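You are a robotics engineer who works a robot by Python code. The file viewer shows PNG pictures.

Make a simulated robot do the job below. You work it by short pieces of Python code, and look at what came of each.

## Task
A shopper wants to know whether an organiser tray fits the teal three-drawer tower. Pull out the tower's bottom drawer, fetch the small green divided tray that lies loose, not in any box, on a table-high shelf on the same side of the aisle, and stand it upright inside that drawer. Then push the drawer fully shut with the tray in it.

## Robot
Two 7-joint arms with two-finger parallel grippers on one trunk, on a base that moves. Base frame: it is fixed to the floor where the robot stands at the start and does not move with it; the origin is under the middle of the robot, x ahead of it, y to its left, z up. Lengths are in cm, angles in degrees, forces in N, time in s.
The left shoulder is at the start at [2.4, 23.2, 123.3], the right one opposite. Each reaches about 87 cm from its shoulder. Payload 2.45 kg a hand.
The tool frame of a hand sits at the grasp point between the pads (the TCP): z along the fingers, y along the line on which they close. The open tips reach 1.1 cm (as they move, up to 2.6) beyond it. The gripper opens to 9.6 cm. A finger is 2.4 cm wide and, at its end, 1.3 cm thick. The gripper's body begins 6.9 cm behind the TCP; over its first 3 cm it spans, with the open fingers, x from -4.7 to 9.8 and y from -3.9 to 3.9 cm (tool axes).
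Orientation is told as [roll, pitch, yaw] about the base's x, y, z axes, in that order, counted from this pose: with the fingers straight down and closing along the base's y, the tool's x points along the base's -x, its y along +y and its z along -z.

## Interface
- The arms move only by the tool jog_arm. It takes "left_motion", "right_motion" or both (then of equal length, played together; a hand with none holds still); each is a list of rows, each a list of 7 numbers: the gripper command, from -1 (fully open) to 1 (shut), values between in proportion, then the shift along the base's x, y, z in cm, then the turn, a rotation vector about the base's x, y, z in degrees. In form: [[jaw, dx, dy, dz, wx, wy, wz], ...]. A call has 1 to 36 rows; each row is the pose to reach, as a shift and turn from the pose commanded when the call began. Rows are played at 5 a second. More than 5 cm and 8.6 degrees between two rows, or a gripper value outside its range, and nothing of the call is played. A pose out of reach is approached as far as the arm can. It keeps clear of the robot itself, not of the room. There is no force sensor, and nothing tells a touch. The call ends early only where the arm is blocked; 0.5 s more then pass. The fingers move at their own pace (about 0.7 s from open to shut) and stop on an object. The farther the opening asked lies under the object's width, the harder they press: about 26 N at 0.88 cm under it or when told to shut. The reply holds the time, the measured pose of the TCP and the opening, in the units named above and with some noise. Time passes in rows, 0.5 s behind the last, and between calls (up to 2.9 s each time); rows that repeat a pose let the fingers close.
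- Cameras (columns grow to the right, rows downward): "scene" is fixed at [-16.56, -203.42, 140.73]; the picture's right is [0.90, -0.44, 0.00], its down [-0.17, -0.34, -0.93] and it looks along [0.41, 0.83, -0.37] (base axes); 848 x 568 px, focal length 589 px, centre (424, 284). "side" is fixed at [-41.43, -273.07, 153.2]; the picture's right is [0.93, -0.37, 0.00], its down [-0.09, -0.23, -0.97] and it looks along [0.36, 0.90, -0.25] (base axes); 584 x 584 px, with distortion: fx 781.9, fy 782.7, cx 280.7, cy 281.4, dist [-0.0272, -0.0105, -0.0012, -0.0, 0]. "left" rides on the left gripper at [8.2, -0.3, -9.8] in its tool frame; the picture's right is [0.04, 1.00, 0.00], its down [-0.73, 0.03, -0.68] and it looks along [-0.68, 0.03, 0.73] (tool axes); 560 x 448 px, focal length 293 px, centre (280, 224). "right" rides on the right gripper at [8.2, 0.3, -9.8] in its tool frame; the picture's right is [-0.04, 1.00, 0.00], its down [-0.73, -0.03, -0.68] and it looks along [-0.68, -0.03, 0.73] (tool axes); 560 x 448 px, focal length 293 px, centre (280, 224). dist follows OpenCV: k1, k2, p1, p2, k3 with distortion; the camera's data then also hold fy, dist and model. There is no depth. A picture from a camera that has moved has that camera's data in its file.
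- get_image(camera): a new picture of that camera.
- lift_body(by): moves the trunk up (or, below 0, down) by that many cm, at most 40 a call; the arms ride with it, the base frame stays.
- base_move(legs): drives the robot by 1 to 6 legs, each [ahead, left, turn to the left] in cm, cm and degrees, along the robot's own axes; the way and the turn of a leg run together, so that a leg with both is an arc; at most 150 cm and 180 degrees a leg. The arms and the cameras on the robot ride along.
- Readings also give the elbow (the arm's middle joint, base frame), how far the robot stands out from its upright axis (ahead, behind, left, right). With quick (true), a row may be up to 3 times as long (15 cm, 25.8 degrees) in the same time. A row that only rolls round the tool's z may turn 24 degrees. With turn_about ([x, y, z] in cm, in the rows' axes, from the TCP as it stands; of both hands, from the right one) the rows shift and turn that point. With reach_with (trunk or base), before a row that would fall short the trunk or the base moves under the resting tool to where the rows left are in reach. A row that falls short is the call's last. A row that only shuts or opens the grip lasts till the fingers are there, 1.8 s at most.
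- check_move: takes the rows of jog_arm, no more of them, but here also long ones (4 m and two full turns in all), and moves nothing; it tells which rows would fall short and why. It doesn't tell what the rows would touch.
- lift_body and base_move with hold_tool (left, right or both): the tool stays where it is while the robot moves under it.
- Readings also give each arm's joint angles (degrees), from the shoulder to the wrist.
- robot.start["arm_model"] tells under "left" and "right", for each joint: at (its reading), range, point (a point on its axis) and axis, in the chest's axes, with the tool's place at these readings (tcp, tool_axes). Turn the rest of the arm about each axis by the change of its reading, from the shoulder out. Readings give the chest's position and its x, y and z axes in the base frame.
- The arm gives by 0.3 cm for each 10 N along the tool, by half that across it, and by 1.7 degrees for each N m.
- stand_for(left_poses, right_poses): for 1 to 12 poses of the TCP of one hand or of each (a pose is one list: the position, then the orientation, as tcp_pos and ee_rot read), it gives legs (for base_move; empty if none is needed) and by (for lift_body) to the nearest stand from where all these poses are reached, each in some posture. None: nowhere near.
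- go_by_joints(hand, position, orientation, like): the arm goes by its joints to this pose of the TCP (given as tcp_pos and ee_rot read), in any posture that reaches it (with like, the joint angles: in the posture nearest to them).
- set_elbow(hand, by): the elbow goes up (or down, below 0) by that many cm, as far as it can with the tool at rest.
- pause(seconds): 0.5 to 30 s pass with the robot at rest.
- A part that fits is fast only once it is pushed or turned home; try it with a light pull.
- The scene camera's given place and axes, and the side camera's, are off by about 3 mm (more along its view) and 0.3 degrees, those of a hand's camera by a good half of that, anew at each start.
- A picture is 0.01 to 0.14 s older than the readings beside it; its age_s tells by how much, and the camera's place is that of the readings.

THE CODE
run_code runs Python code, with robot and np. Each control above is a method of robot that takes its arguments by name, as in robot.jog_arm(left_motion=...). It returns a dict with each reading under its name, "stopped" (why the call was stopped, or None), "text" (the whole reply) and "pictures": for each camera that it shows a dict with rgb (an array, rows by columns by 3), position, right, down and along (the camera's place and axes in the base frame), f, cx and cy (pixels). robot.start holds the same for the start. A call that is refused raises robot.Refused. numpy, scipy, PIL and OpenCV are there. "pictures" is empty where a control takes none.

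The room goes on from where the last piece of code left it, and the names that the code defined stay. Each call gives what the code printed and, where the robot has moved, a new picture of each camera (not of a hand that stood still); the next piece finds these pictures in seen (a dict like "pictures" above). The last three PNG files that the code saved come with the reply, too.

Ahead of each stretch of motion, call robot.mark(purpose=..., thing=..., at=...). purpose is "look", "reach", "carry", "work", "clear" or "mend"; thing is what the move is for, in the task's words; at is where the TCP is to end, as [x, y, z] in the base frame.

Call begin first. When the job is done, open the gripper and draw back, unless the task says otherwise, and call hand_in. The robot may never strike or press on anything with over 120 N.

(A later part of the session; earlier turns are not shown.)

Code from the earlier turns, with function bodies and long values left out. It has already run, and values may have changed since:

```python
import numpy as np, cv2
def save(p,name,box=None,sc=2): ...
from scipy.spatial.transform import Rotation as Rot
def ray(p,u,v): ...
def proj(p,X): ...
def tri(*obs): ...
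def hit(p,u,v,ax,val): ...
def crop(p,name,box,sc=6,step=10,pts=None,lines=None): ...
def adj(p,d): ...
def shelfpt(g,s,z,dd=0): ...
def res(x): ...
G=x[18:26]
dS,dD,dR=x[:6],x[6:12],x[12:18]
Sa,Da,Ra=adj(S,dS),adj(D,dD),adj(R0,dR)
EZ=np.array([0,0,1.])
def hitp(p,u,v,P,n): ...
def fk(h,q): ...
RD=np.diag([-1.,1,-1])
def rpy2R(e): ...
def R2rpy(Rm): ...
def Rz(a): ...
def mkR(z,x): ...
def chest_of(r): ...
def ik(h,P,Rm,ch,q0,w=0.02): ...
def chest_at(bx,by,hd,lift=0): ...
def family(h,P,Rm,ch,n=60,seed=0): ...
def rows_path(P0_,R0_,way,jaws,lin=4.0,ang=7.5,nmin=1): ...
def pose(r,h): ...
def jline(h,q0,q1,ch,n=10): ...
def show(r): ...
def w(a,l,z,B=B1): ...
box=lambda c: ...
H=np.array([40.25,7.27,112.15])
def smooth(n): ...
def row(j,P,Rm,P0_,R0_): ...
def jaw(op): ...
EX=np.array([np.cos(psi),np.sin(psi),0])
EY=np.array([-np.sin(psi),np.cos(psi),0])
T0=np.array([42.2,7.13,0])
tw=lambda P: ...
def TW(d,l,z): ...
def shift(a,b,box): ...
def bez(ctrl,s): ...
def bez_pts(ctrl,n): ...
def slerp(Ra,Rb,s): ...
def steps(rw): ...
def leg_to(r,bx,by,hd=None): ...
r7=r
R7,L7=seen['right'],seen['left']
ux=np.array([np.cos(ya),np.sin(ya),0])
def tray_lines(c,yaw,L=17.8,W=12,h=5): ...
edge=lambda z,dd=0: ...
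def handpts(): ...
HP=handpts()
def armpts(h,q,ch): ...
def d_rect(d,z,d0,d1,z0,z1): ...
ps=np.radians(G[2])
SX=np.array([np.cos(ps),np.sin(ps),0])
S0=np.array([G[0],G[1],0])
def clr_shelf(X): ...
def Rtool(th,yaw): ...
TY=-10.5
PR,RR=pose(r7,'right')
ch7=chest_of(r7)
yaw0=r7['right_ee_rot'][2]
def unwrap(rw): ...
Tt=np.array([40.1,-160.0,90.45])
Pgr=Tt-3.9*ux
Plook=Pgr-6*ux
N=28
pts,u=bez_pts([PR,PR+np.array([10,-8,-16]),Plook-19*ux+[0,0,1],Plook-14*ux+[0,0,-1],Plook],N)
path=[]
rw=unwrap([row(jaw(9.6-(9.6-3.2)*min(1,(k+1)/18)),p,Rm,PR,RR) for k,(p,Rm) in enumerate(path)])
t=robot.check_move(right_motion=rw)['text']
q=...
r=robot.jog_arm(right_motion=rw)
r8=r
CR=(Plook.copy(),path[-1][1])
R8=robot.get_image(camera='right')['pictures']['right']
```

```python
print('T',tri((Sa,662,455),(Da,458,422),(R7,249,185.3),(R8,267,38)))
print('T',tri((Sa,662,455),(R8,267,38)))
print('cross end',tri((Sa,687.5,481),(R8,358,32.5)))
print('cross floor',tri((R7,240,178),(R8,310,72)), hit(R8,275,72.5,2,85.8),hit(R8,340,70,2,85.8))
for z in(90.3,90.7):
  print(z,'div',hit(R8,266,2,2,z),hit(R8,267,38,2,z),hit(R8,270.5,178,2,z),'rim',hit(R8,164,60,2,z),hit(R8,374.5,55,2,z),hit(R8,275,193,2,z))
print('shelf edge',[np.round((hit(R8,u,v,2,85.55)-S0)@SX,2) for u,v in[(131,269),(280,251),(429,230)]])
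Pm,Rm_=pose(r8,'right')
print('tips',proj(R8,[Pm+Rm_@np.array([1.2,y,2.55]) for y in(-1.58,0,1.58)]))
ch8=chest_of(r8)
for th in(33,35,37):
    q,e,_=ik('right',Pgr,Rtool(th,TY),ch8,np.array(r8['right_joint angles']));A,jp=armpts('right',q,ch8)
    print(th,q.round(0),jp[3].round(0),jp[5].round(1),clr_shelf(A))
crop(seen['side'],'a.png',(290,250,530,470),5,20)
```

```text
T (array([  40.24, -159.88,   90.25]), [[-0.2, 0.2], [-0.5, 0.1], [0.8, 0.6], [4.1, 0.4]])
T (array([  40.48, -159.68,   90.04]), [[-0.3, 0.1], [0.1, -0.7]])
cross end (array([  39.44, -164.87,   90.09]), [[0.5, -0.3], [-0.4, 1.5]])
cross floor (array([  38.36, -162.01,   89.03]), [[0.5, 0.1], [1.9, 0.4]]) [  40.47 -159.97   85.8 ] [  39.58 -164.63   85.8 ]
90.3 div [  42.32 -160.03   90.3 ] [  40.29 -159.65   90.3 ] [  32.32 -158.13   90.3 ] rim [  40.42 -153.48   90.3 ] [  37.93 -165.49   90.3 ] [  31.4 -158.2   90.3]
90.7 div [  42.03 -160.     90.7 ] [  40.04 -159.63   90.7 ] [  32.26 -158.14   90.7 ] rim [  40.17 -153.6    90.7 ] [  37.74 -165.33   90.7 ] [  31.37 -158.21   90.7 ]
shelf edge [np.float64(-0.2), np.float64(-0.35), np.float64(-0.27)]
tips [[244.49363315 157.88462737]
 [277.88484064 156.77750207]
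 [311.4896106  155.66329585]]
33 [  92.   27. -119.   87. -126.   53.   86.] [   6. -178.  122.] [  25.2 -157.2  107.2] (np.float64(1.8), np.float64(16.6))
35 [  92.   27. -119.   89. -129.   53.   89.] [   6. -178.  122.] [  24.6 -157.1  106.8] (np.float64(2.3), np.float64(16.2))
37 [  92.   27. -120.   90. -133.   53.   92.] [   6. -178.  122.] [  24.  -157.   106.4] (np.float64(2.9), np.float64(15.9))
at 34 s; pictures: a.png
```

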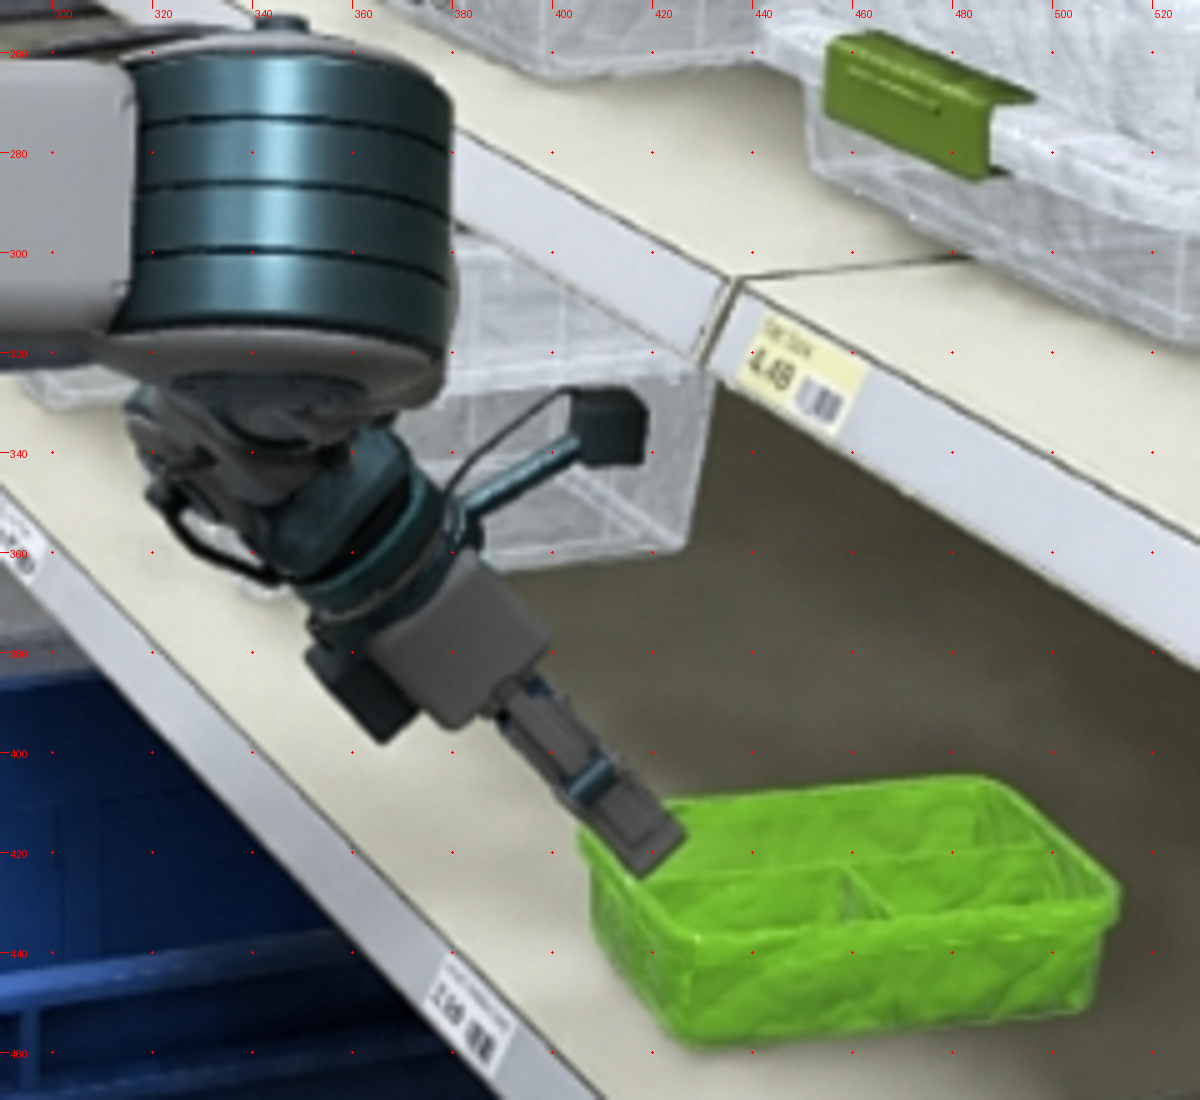

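```python
TY=-10.8;ya=np.radians(TY);ux=np.array([np.cos(ya),np.sin(ya),0]);uy=np.array([-np.sin(ya),np.cos(ya),0])
Tt=np.array([40.45,-159.75,90.1])
Pgr=Tt-3.9*ux;Pgr[2]=89.6;Rg=Rtool(35,TY)
pts,u=bez_pts([CR[0],Pgr-3.0*ux+4.3*EZ,Pgr],7)
q=np.array(r8['right_joint angles']);rw=[]
for p,s in zip(pts,u):
    Rm=slerp(CR[1],Rg,s**1.5);rw.append(row(jaw(3.2),p,Rm,*CR))
    q,e,_=ik('right',p,Rm,ch8,q);A,jp=armpts('right',q,ch8)
    F=np.array([[x,0,z] for x in(-1.3,1.3) for z in np.linspace(-4,2.6,12)])@Rm.T+p
    print(p.round(1),*clr_shelf(A),*clr_shelf(HP@Rm.T+p),'rim',d_rect((F-Tt)@ux,F[:,2],-9.2,-8.3,85,90.7).min().round(1),'cross',d_rect((F-Tt)@ux,F[:,2],-.15,.15,85,90.2).min().round(1))
t=robot.check_move(right_motion=rw)['text'];print(t)
if t.startswith('every'):
    robot.mark(purpose='reach',thing='the small green divided tray',at=list(map(float,Pgr)))
    r=robot.jog_arm(right_motion=rw);show(r);r9=r;CR=(Pgr.copy(),Rg)
```

```text
[  31.1 -158.3   94.5] 5.4 21.4 2.7 6.1 rim 1.0 cross 7.3
[  32.2 -158.4   94. ] 4.6 20.6 3.2 5.6 rim 0.8 cross 6.2
[  33.4 -158.5   93.2] 4.0 19.5 3.9 4.8 rim 1.2 cross 4.7
[  34.5 -158.7   92.2] 3.4 18.4 4.9 3.8 rim 1.4 cross 3.4
[  35.4 -158.8   91.2] 2.7 17.3 6.0 2.8 rim 1.5 cross 2.3
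[  36.2 -158.9   90.2] 2.3 16.4 7.0 1.8 rim 1.6 cross 1.6
[  36.6 -159.    89.6] 2.4 15.9 7.6 1.2 rim 1.7 cross 1.2
every row is in reach
clock: 36.0
left_tcp_pos: [14.66, -126.38, 98.15]
left_ee_rot: [89.8, 0.2, -95.4]
left_opening: 5.57
left_joint angles: [42.3, 48.8, -103.0, 137.5, -58.1, -96.7, 6.1]
left_elbow: [-1.14, -93.42, 104.33]
right_tcp_pos: [36.43, -159.07, 89.57]
right_ee_rot: [0.3, 34.7, 169.4]
right_opening: 3.16
right_joint angles: [92.0, 26.3, -119.9, 88.5, -129.3, 53.2, 89.7]
right_elbow: [6.23, -177.92, 122.2]
right joints allow a turn about the tool's z of: [120.0, -280.0]
trunk travel left (down, up): [-40.0, 16.7]
robot x, y, heading: [-24.27, -138.67, -5.8]
stands out: [65.1, 30.6, 54.2, 44.0]
chest position: [-23.32, -138.65, 123.18]
chest axes: [[0.9947, -0.1002, -0.0219], [0.1002, 0.995, -0.0006], [0.0219, -0.0016, 0.9998]]
at 36 s; pictures: scene, right, side
```

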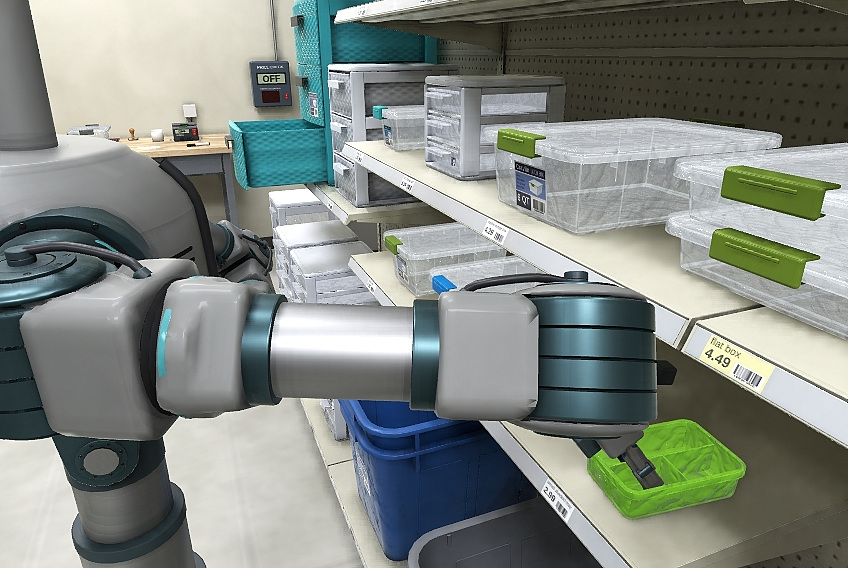

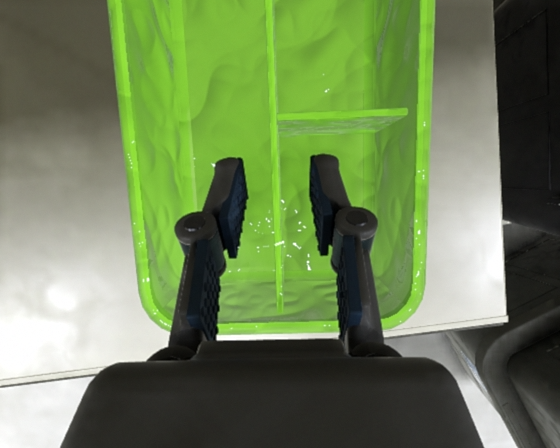

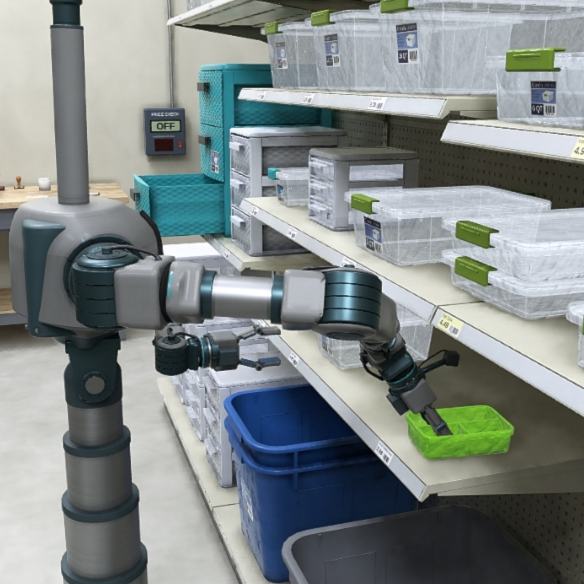

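```python
# tighter camera outline as measured in the side picture
def handpts():
    P=[]
    def bx(x0,x1,y0,y1,z0,z1,n=4):
        for x in np.linspace(x0,x1,n):
            for y in np.linspace(y0,y1,3):
                for z in np.linspace(z0,z1,n):P.append([x,y,z])
    bx(-1.2,1.2,-2.8,2.8,-2,2.6);bx(-1.6,1.6,-4.5,4.5,-6.9,-2);bx(-2.9,2.9,-3.9,3.9,-13,-6.9,6);bx(-4.7,-2.9,-2.2,2.2,-11.6,-7.4)
    for z in np.linspace(-17.5,-13,5):
        for a in np.linspace(0,2*np.pi,12,endpoint=False):P.append([3.3*np.cos(a),3.3*np.sin(a),z])
    for x,z in[(11.2,-10.9),(9.3,-9.1),(9.3,-13),(7.5,-10.9),(5,-13)]:
        for y in(-2,0,2):P.append([x,y,z])
    return np.array(P)
HP=handpts()
Pm,Rm_=pose(r9,'right')
TRW=[Tt+a*ux+b*uy+(z-Tt[2])*EZ for z,ha,hb in[(90.7,9.2,6.15),(89.7,9.2,6.15),(87.6,8.5,5.4),(85.5,8.2,5.1)] for a in np.linspace(-ha,ha,9) for b in np.linspace(-hb,hb,5)]
TP=(np.array(TRW)-Pm)@Rm_      # tray in the tool frame
Pout=Pgr-28*SX;Pout[2]=109.5;Rout=Rtool(35,-5)
c1=[Pgr,Pgr-1.2*SX+1.8*EZ,Pgr-4*SX+2.6*EZ,Pgr-12*SX+3*EZ]
p1=[bez(c1,s) for s in(0.15,0.35,0.58,0.8,1.0)]
c2=[c1[-1],Pgr-26*SX+3.6*EZ,Pgr-28*SX+6*EZ,Pout]
ss=np.linspace(0,1,400);Pq=np.array([bez(c2,s) for s in ss]);Lq=np.r_[0,np.cumsum(np.linalg.norm(np.diff(Pq,axis=0),axis=1))]
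p2=[bez(c2,np.interp(k*Lq[-1],Lq,ss)) for k in(0.13,0.26,0.39,0.52,0.64,0.76,0.87,0.95,1.0)]
q=np.array(r9['right_joint angles']);ch9=chest_of(r9);rw=[]
for k,p in enumerate(p1+p2):
    Rm=slerp(Rg,Rout,np.clip((k-3)/8,0,1));rw.append(row(1,p,Rm,*CR))
    q,e,_=ik('right',p,Rm,ch9,q);A,jp=armpts('right',q,ch9)
    print(p.round(1),q.round(0),'arm',*clr_shelf(A),'hand',*clr_shelf(HP@Rm.T+p),'tray',*clr_shelf(TP@Rm.T+p))
t=robot.check_move(right_motion=rw)['text'];print(steps(rw),t)
if t.startswith('every'):
    robot.mark(purpose='carry',thing='the small green divided tray',at=list(map(float,TW(-7,-2,103.3))))
    r=robot.jog_arm(right_motion=[row(1,*CR,*CR)]);print(r['right_opening'],r['clock'])
    R10=r['pictures'].get('right')
    r=robot.jog_arm(right_motion=rw);show(r);r10=r;CR=(Pout.copy(),Rout)
```

```text
[  36.  -159.    90.3] [  93.   26. -120.   89. -129.   54.   90.] arm 2.0 16.8 hand 7.7 1.9 tray 22.7 0.6
[  34.6 -158.9   91.1] [  94.   28. -120.   93. -130.   55.   92.] arm 2.4 17.9 hand 6.9 2.7 tray 21.9 1.4
[  32.2 -158.7   91.8] [  95.   30. -120.  100. -132.   58.   95.] arm 4.0 19.4 hand 6.5 3.4 tray 21.2 2.1
[  28.8 -158.4   92.3] [  96.   33. -120.  107. -135.   62.   99.] arm 6.3 21.5 hand 6.0 3.9 tray 20.8 2.6
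[  24.7 -158.1   92.6] [  96.   35. -121.  116. -138.   66.  104.] arm 9.6 24.1 hand 6.0 4.4 tray 20.5 2.9
[  21.  -157.8   92.8] [  96.   37. -122.  124. -141.   70.  107.] arm 12.8 26.3 hand 6.7 6.5 tray 20.2 3.2
[  17.4 -157.5   93.3] [  96.   38. -122.  131. -143.   74.  110.] arm 15.6 28.7 hand 8.4 9.1 tray 19.8 3.7
[  14.  -157.3   94.3] [  97.   39. -123.  138. -144.   79.  113.] arm 16.9 31.6 hand 10.8 12.5 tray 18.8 4.7
[  11.1 -157.    96.5] [  98.   40. -122.  144. -143.   83.  115.] arm 18.0 35.0 hand 12.9 16.1 tray 16.7 7.6
[   9.6 -156.9   99.5] [  95.   42. -111.  144. -135.   88.  108.] arm 18.1 36.7 hand 14.2 19.2 tray 14.1 11.0
[   9.  -156.9  102.8] [  82.   44.  -89.  144. -130.   99.   97.] arm 18.3 33.5 hand 14.8 21.9 tray 11.2 14.3
[   8.8 -156.9  105.9] [  65.   39.  -63.  144. -129.  115.   85.] arm 18.5 28.4 hand 15.5 24.4 tray 8.6 17.2
[   8.7 -156.9  108.1] [  71.   39.  -63.  144. -122.  115.   88.] arm 17.8 29.8 hand 16.0 26.2 tray 6.9 19.4
[   8.7 -156.9  109.5] [  74.   39.  -63.  144. -118.  115.   89.] arm 17.7 30.8 hand 16.4 27.3 tray 5.9 20.7
(14, np.float64(4.21), np.float64(0.73)) right hand would fall short: row 9, 10, 11, 12, 13, 14 (row 9: joint 4 at its end (1 is at the shoulder); short by 0.6 cm and 0.0 degrees; the last pose is in reach with the trunk moved by -15.0 cm; with reach_with the robot looks for a place from which the rows are in reach)
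at 36 s; pictures: scene, side
```

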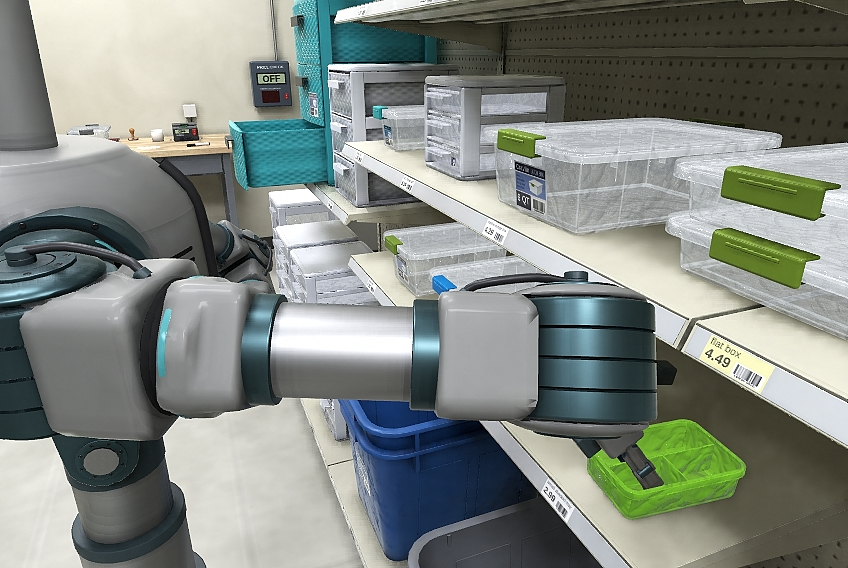

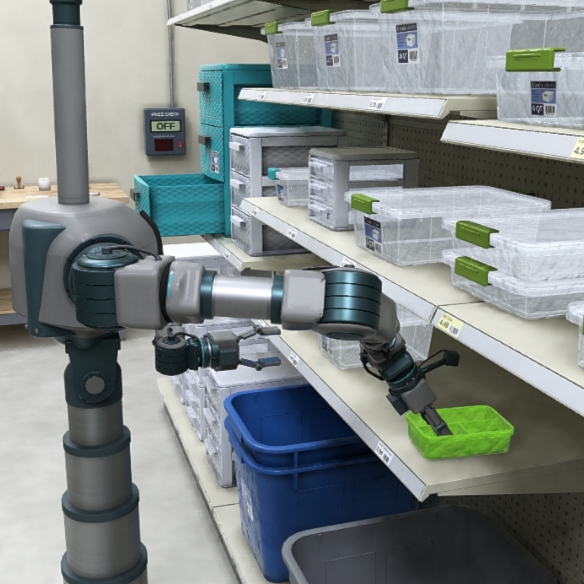

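```python
E=26.5
def d_box(X,lo,hi): return np.linalg.norm(np.maximum(np.maximum(np.array(lo)-X,X-np.array(hi)),0),axis=1)
def clr_dr(X):
    Y=np.stack([(X-T0)@EX,(X-T0)@EY,X[:,2]],1)
    fr=d_box(Y,[-E,-19,98.6],[-E+2.1,19,117.3]).min()
    sd=min(d_box(Y,[-E,16.1,98.6],[12,19,116.8]).min(),d_box(Y,[-E,-19,98.6],[12,-16.1,116.8]).min())
    tf=min(d_box(Y,[0,-19,117.2],[40,19,158]).min(),d_box(Y,[-2,-6,129.3],[0,6,132.6]).min(),d_box(Y,[-2,-6,148],[0,6,152]).min())
    return round(float(fr),1),round(float(sd),1),round(float(tf),1)
B2=np.array([-24.27,-138.67,0]);E2x=Rz(-5.8)[:,0];E2y=Rz(-5.8)[:,1]
Pout=Pgr-27.5*SX+12.5*E2y;Pout[2]=109.5;Rout=Rtool(35,-5.8)
c1=[Pgr,Pgr-1.2*SX+1.8*EZ,Pgr-4*SX+2.6*EZ,Pgr-12*SX+3*EZ+2*E2y]
p1=[bez(c1,s) for s in(0.15,0.35,0.58,0.8,1.0)]
c2=[c1[-1],Pgr-24*SX+3.6*EZ+5*E2y,Pgr-27.5*SX+5*EZ+11*E2y,Pout]
Pq=np.array([bez(c2,s) for s in ss]);Lq=np.r_[0,np.cumsum(np.linalg.norm(np.diff(Pq,axis=0),axis=1))]
p2=[bez(c2,np.interp(k*Lq[-1],Lq,ss)) for k in(0.12,0.24,0.36,0.48,0.6,0.71,0.81,0.9,0.96,1.0)]
q=np.array(r9['right_joint angles']);rwo=[]
PLm,RLm=pose(r9,'left');LH=np.r_[HP@RLm.T+PLm,armpts('left',np.array(r9['left_joint angles']),ch9)[0]]
from scipy.spatial.distance import cdist
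for k,p in enumerate(p1+p2):
    Rm=slerp(Rg,Rout,np.clip((k-3)/8,0,1));rwo.append(row(1,p,Rm,*CR))
    q,e,_=ik('right',p,Rm,ch9,q);A,jp=armpts('right',q,ch9)
    al=np.r_[A,HP@Rm.T+p,TP@Rm.T+p]
    print(p.round(1),q.round(0),'arm',*clr_shelf(A),'hand',*clr_shelf(HP@Rm.T+p),'tray',*clr_shelf(TP@Rm.T+p),'left',cdist(al,LH).min().round(1),'wrist ahead',((jp[5]-B2)@E2x).round(0))
qout=q.copy();print(jp[3])
print(steps(rwo),robot.check_move(right_motion=rwo)['text'])
# final pose options
for (bd,bl) in[(-76,0),(-76,-6),(-72,0),(-76,6)]:
  B=TW(bd,bl,0);ch3=chest_at(B[0],B[1],-4.5,15)
  Pst=B+Rz(-4.5)@Rz(5.8)@(Pout-B2)+15*EZ
  for yw in(0,15,30):
    best=None
    for d in(-9,-8,-7,-6,-5):
        Pf=TW(d,-2 if yw else 0,103.3);Rf=Rtool(35,-4.1+yw);q=qout.copy()
        for p in[Pst+(TW(-15,-2,124)-Pst)*s for s in(.33,.66,1)]+[TW(-14,-2,115),Pf]:
            q,e,_=ik('right',p,Rf,ch3,q)
        A,jp=armpts('right',q,ch3);c=clr_dr(np.r_[A,HP@Rf.T+Pf,TP@Rf.T+Pf])
        if best is None or min(c)>min(best[1]):best=(d,c,q.round(0),tw(jp[3]))
    print(bd,bl,yw,best)
```

```text
[  36.  -159.    90.3] [  92.   26. -120.   89. -129.   54.   90.] arm 2.0 16.8 hand 7.7 1.9 tray 22.7 0.6 left 25.4 wrist ahead 50.0
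[  34.6 -158.8   91.1] [  94.   28. -120.   93. -130.   56.   92.] arm 2.4 17.9 hand 6.9 2.7 tray 21.9 1.4 left 25.3 wrist ahead 49.0
[  32.3 -158.3   91.8] [  95.   29. -120.   99. -132.   59.   95.] arm 4.0 19.4 hand 6.5 3.4 tray 21.2 2.1 left 25.0 wrist ahead 46.0
[  29.  -157.4   92.3] [  95.   31. -120.  107. -134.   63.  100.] arm 6.2 21.5 hand 6.0 3.9 tray 20.8 2.6 left 23.3 wrist ahead 43.0
[  24.9 -156.1   92.6] [  96.   32. -120.  115. -137.   68.  105.] arm 9.5 24.1 hand 6.0 4.4 tray 20.5 2.9 left 21.7 wrist ahead 39.0
[  21.6 -154.8   92.8] [  95.   32. -120.  121. -139.   72.  109.] arm 12.5 26.1 hand 6.6 6.3 tray 20.3 3.2 left 19.9 wrist ahead 35.0
[  18.4 -153.3   93.2] [  95.   30. -120.  127. -140.   77.  114.] arm 13.5 28.3 hand 8.0 8.6 tray 19.8 3.6 left 17.7 wrist ahead 32.0
[  15.5 -151.4   94.1] [  95.   28. -119.  131. -139.   82.  118.] arm 13.9 30.7 hand 9.9 11.5 tray 19.0 4.5 left 14.9 wrist ahead 29.0
[  13.2 -149.3   95.7] [  95.   24. -116.  135. -137.   87.  121.] arm 13.5 33.6 hand 11.6 14.5 tray 17.4 6.3 left 12.3 wrist ahead 27.0
[  11.7 -147.5   98.3] [  97.   21. -113.  137. -132.   90.  123.] arm 12.7 36.2 hand 12.9 17.4 tray 15.0 9.3 left 10.3 wrist ahead 25.0
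[  10.9 -146.2  101.2] [ 100.   19. -108.  138. -126.   92.  123.] arm 12.7 37.9 hand 13.7 20.0 tray 12.3 12.3 left 9.1 wrist ahead 24.0
[  10.6 -145.4  104. ] [ 103.   19. -104.  138. -121.   93.  122.] arm 13.5 40.1 hand 14.2 22.3 tray 9.8 15.1 left 9.1 wrist ahead 24.0
[  10.5 -144.8  106.6] [ 105.   18. -101.  138. -116.   94.  121.] arm 14.2 42.1 hand 14.9 24.4 tray 7.5 17.7 left 9.1 wrist ahead 23.0
[  10.5 -144.6  108.3] [ 107.   18.  -98.  138. -113.   94.  120.] arm 14.3 43.4 hand 15.2 25.9 tray 6.1 19.4 left 9.5 wrist ahead 23.0
[  10.5 -144.5  109.5] [ 108.   19.  -96.  137. -111.   95.  119.] arm 14.4 44.3 hand 15.6 26.9 tray 5.3 20.5 left 9.9 wrist ahead 23.0
[   7.07335441 -173.32956589  132.64273248]
(15, np.float64(4.3), np.float64(0.63)) every row is in reach
-76 0 0 (-5, (2.4, 6.7, 2.1), array([  79.,   -4., -105.,   39., -119.,   49.,   60.]), array([-40.57, -18.73, 130.2 ]))
-76 0 15 (-6, (2.0, 4.4, 2.7), array([  80.,    6., -105.,   52., -116.,   43.,   47.]), array([-40.08, -24.83, 130.73]))
-76 0 30 (-6, (2.5, 3.0, 2.5), array([  78.,    9., -100.,   51., -105.,   39.,   20.]), array([-40.35, -26.34, 129.92]))
-76 -6 0 (-5, (1.7, 7.9, 2.1), array([  74.,  -22., -101.,   11., -114.,   46.,   47.]), array([-44.27, -14.49, 128.93]))
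-76 -6 15 (-6, (2.0, 4.2, 2.7), array([  78.,   -4., -103.,   41., -114.,   44.,   45.]), array([-40.67, -24.56, 129.91]))
-76 -6 30 (-6, (2.3, 2.9, 2.5), array([  77.,   -1.,  -99.,   41., -105.,   40.,   19.]), array([-40.6 , -26.33, 129.3 ]))
-72 0 0 (-6, (2.2, 6.4, 3.1), array([  82.,    4., -109.,   62., -126.,   55.,   77.]), array([-35.83, -23.56, 131.82]))
-72 0 15 (-6, (2.5, 4.3, 2.7), array([  82.,   12., -108.,   67., -123.,   46.,   60.]), array([-36.09, -28.08, 131.88]))
-72 0 30 (-6, (3.2, 3.1, 2.5), array([  81.,   15., -105.,   66., -114.,   39.,   36.]), array([-36.48, -29.86, 131.31]))
-76 6 0 (-5, (2.6, 6.9, 2.1), array([  80.,    6., -106.,   51., -120.,   49.,   63.]), array([-40.01, -18.96, 131.04]))
-76 6 15 (-6, (2.0, 4.6, 2.7), array([  81.,   15., -105.,   59., -116.,   41.,   46.]), array([-40.51, -24.  , 131.29]))
-76 6 30 (-6, (2.5, 3.2, 2.5), array([  78.,   17., -100.,   57., -103.,   38.,   17.]), array([-40.99, -25.24, 130.33]))
at 36 s; pictures: scene, side
```

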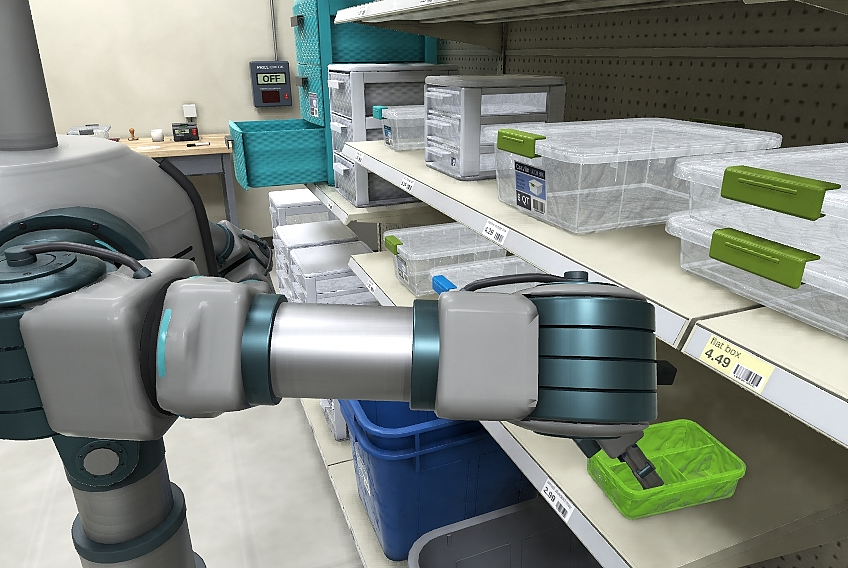

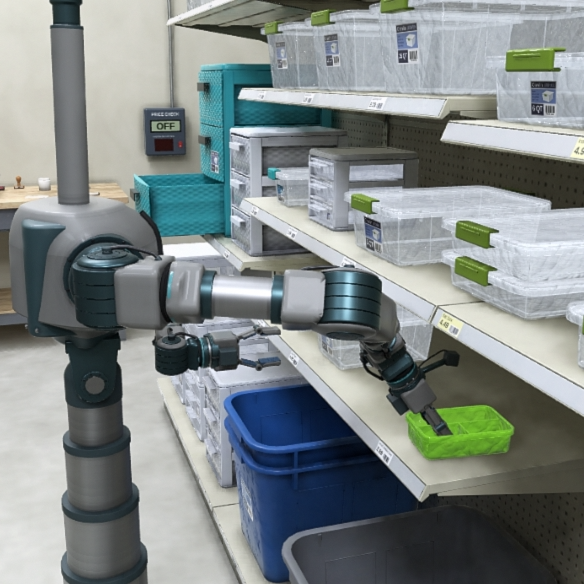

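```python
robot.mark(purpose='carry',thing='the small green divided tray',at=list(map(float,TW(-6,-2,103.3))))
r=robot.jog_arm(right_motion=[row(1,*CR,*CR)]);print(r['right_opening'],r['clock'],r['right_tcp_pos'],r['right_ee_rot']);rgrip=r
R10=robot.get_image(camera='right')['pictures']['right']
if r['right_opening']<0.8:
    r=robot.jog_arm(right_motion=rwo);show(r);r10=r;CR=(Pout.copy(),Rout)
save(R10,'a.png',None,1)
```

```text
0.34 36.7 [36.48, -159.07, 89.67] [0.4, 34.8, 169.4]
clock: 40.1
left_tcp_pos: [14.77, -126.19, 98.09]
left_ee_rot: [89.9, 0.0, -95.4]
left_opening: 5.57
left_joint angles: [42.4, 48.8, -102.9, 137.5, -58.0, -96.6, 6.1]
left_elbow: [-1.36, -93.58, 104.33]
right_tcp_pos: [10.2, -144.45, 109.51]
right_ee_rot: [0.1, 34.6, 174.3]
right_opening: 0.34
right_joint angles: [108.9, 19.0, -96.7, 138.6, -109.7, 94.1, 119.9]
right_elbow: [6.85, -173.45, 133.25]
right joints allow a turn about the tool's z of: [60.0, -300.0]
trunk travel left (down, up): [-40.0, 16.7]
robot x, y, heading: [-24.27, -138.67, -5.7]
stands out: [42.3, 30.6, 54.3, 38.5]
chest position: [-23.42, -138.57, 123.3]
chest axes: [[0.9947, -0.1002, -0.0213], [0.1002, 0.995, -0.0011], [0.0213, -0.001, 0.9998]]
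at 40 s; pictures: scene, right, side, a.png
```

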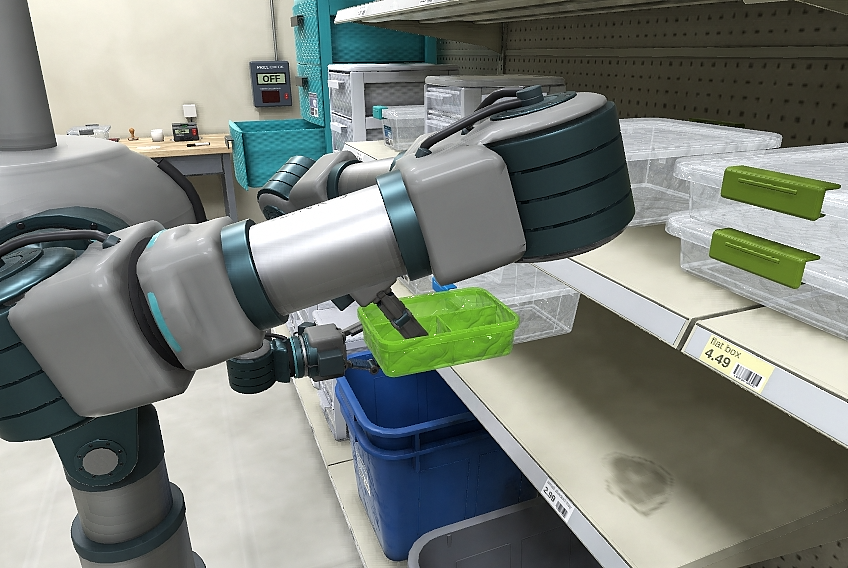

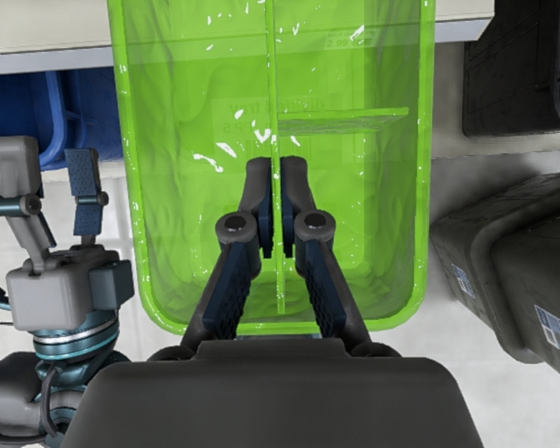

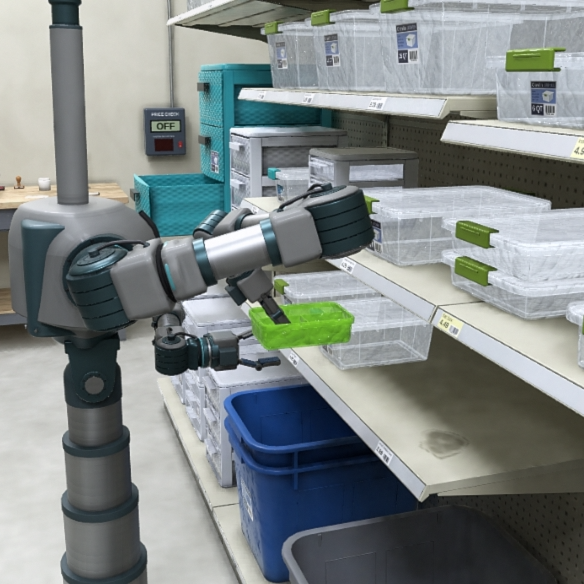

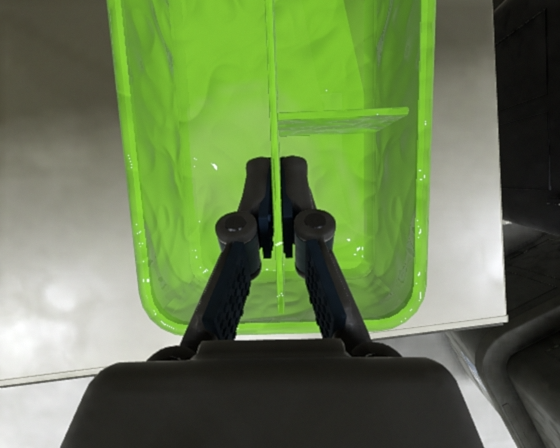

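```python
crop(seen['scene'],'a.png',(570,420,720,540),5,20)
robot.mark(purpose='carry',thing='the small green divided tray',at=list(map(float,TW(-6,-2,103.3))))
r=robot.lift_body(by=15);show(r);r11=r
if r['stopped'] is None and r['right_tcp_pos'][2]>123.5:
    Ba=TW(-78.5,-4,0);Bb=TW(-72.5,0,0)
    l1=leg_to(r,Ba[0],Ba[1]);d=Rz(-r['robot x, y, heading'][2])@(Bb-Ba);l2=[float(d[0]),float(d[1]),0.0]
    print(l1,l2)
    r=robot.base_move(legs=[l1,l2]);show(r);r12=r
```

```text
clock: 42.5
left_tcp_pos: [14.75, -126.25, 112.97]
left_ee_rot: [89.8, 0.1, -95.2]
left_opening: 5.57
left_joint angles: [3.7, 45.1, -61.2, 137.7, -63.9, -72.0, -7.7]
left_elbow: [-14.43, -93.69, 112.28]
right_tcp_pos: [10.25, -144.67, 124.41]
right_ee_rot: [0.3, 34.9, 174.4]
right_opening: 0.34
right_joint angles: [89.6, 19.0, -82.1, 138.1, -116.9, 111.1, 111.5]
right_elbow: [7.99, -173.52, 138.14]
trunk travel left (down, up): [-55.0, 1.7]
robot x, y, heading: [-24.27, -138.67, -5.8]
stands out: [42.6, 30.6, 53.4, 38.6]
chest position: [-23.77, -138.47, 137.88]
chest axes: [[0.995, -0.1002, -0.0027], [0.1002, 0.995, -0.001], [0.0028, 0.0008, 1.0]]
[-26.951071456455225, 145.44377981982902, 0.0] [5.87869418437586, 4.176236904988202, 0.0]
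clock: 51.0
left_tcp_pos: [9.09, 23.61, 113.14]
left_ee_rot: [89.9, 0.3, -95.7]
left_opening: 5.57
left_joint angles: [3.8, 45.1, -61.2, 137.6, -64.0, -72.0, -7.7]
left_elbow: [-19.74, 56.44, 112.05]
right_tcp_pos: [4.66, 5.3, 124.47]
right_ee_rot: [0.2, 35.0, 174.2]
right_opening: 0.34
right_joint angles: [89.7, 18.8, -82.1, 138.0, -116.8, 111.1, 111.5]
right_elbow: [2.14, -23.55, 138.06]
trunk travel left (down, up): [-54.8, 1.9]
robot x, y, heading: [-29.91, 11.66, -6.0]
stands out: [42.6, 30.7, 53.2, 38.7]
chest position: [-29.4, 11.43, 137.96]
chest axes: [[0.9944, -0.1053, -0.0026], [0.1053, 0.9944, 0.0002], [0.0026, -0.0005, 1.0]]
at 51 s; pictures: scene, right, left, side, a.png
```

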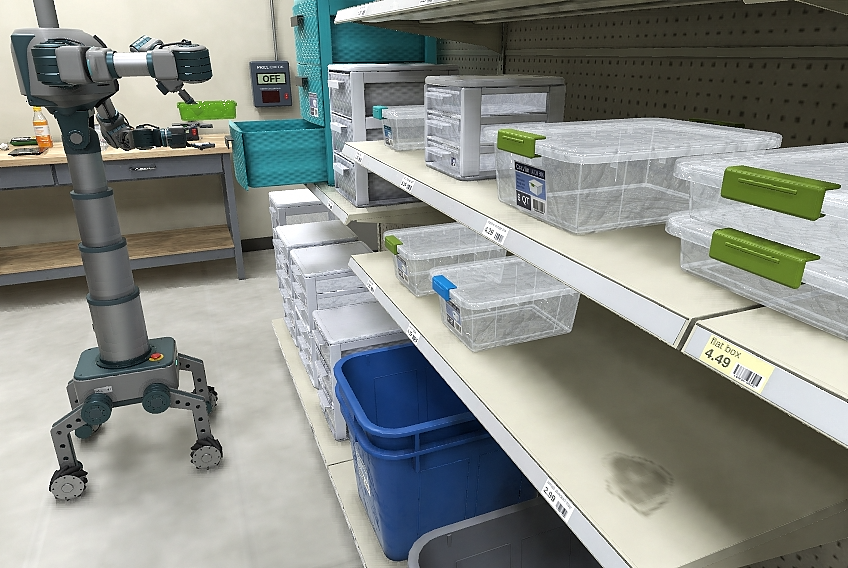

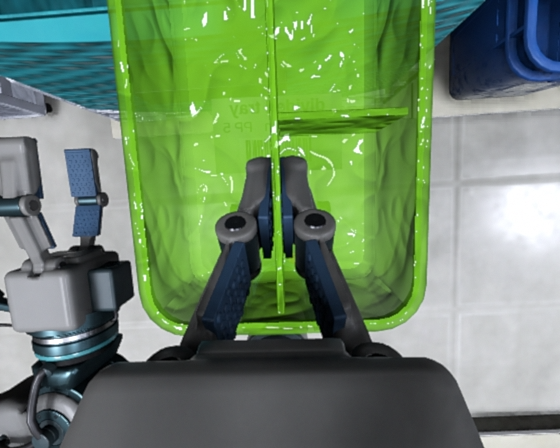

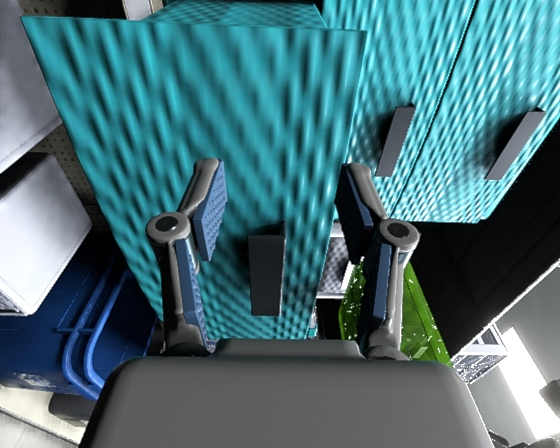

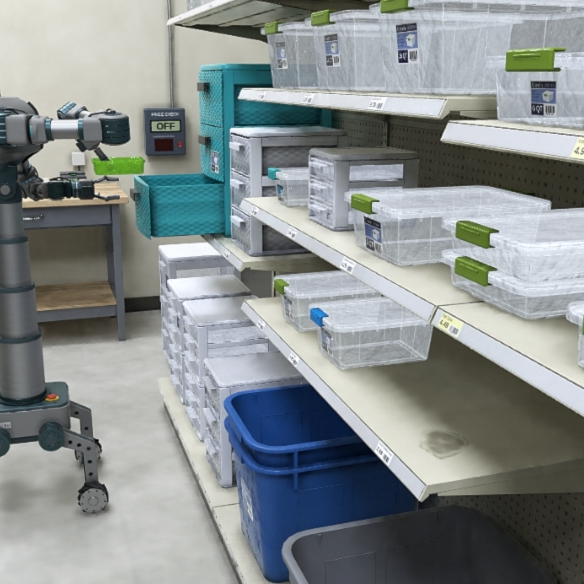

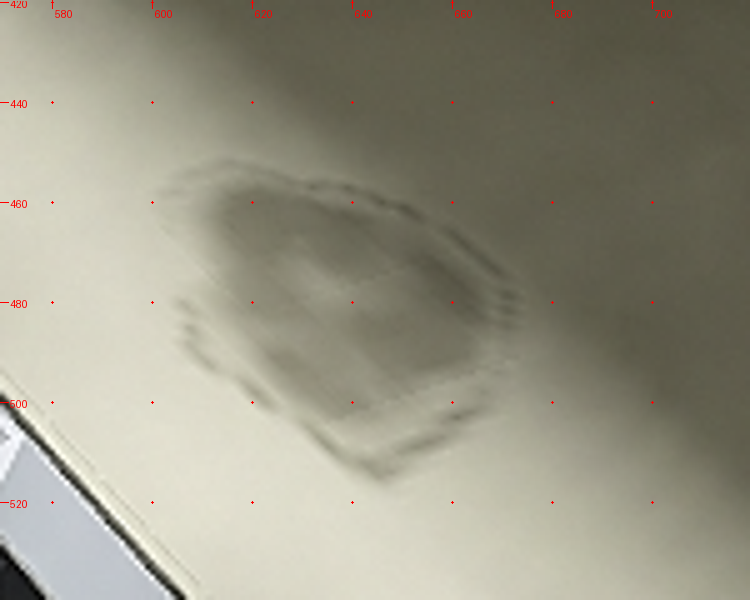

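```python
L12,R12=seen['left'],seen['right']
plate=[TW(-E+1.9,19,117.25),TW(-E+1.9,19,98.7),TW(-E+1.9,-19,98.7),TW(-E+1.9,-19,117.25)]
arc=[TW(-E+1.9*(l/19)**2,l,117.25) for l in np.linspace(-19,19,20)]
back=[TW(-E+2,l,117.25) for l in np.linspace(-19,19,20)]
Ho=H+0.1*EZ-E*EX
crop(L12,'a.png',(0,0,560,400),2.4,40,lines=[plate,arc,box(Ho),box(H+19.05*EZ)])
crop(R12,'b.png',(0,0,560,200),2.4,40,lines=[arc,back])
Pc,Rc=pose(r12,'right')
trl=lambda P,Rm:[TP[:45][idx]@Rm.T+P for idx in([0,4,44,40,0],)]+[TP[135:][idx]@Rm.T+P for idx in([0,4,44,40,0],)]
crop(adj(seen['scene'],dS),'c.png',(130,30,340,200),6,20,lines=trl(Pc,Rc)+[arc],pts=HP@Rc.T+Pc)
print(tw(Pc),tw(np.array([-29.91,11.66,0])))
```

```text
[-37.31  -4.51 124.47] [-72.25  -0.64   0.  ]
at 51 s; pictures: a.png, b.png, c.png
```

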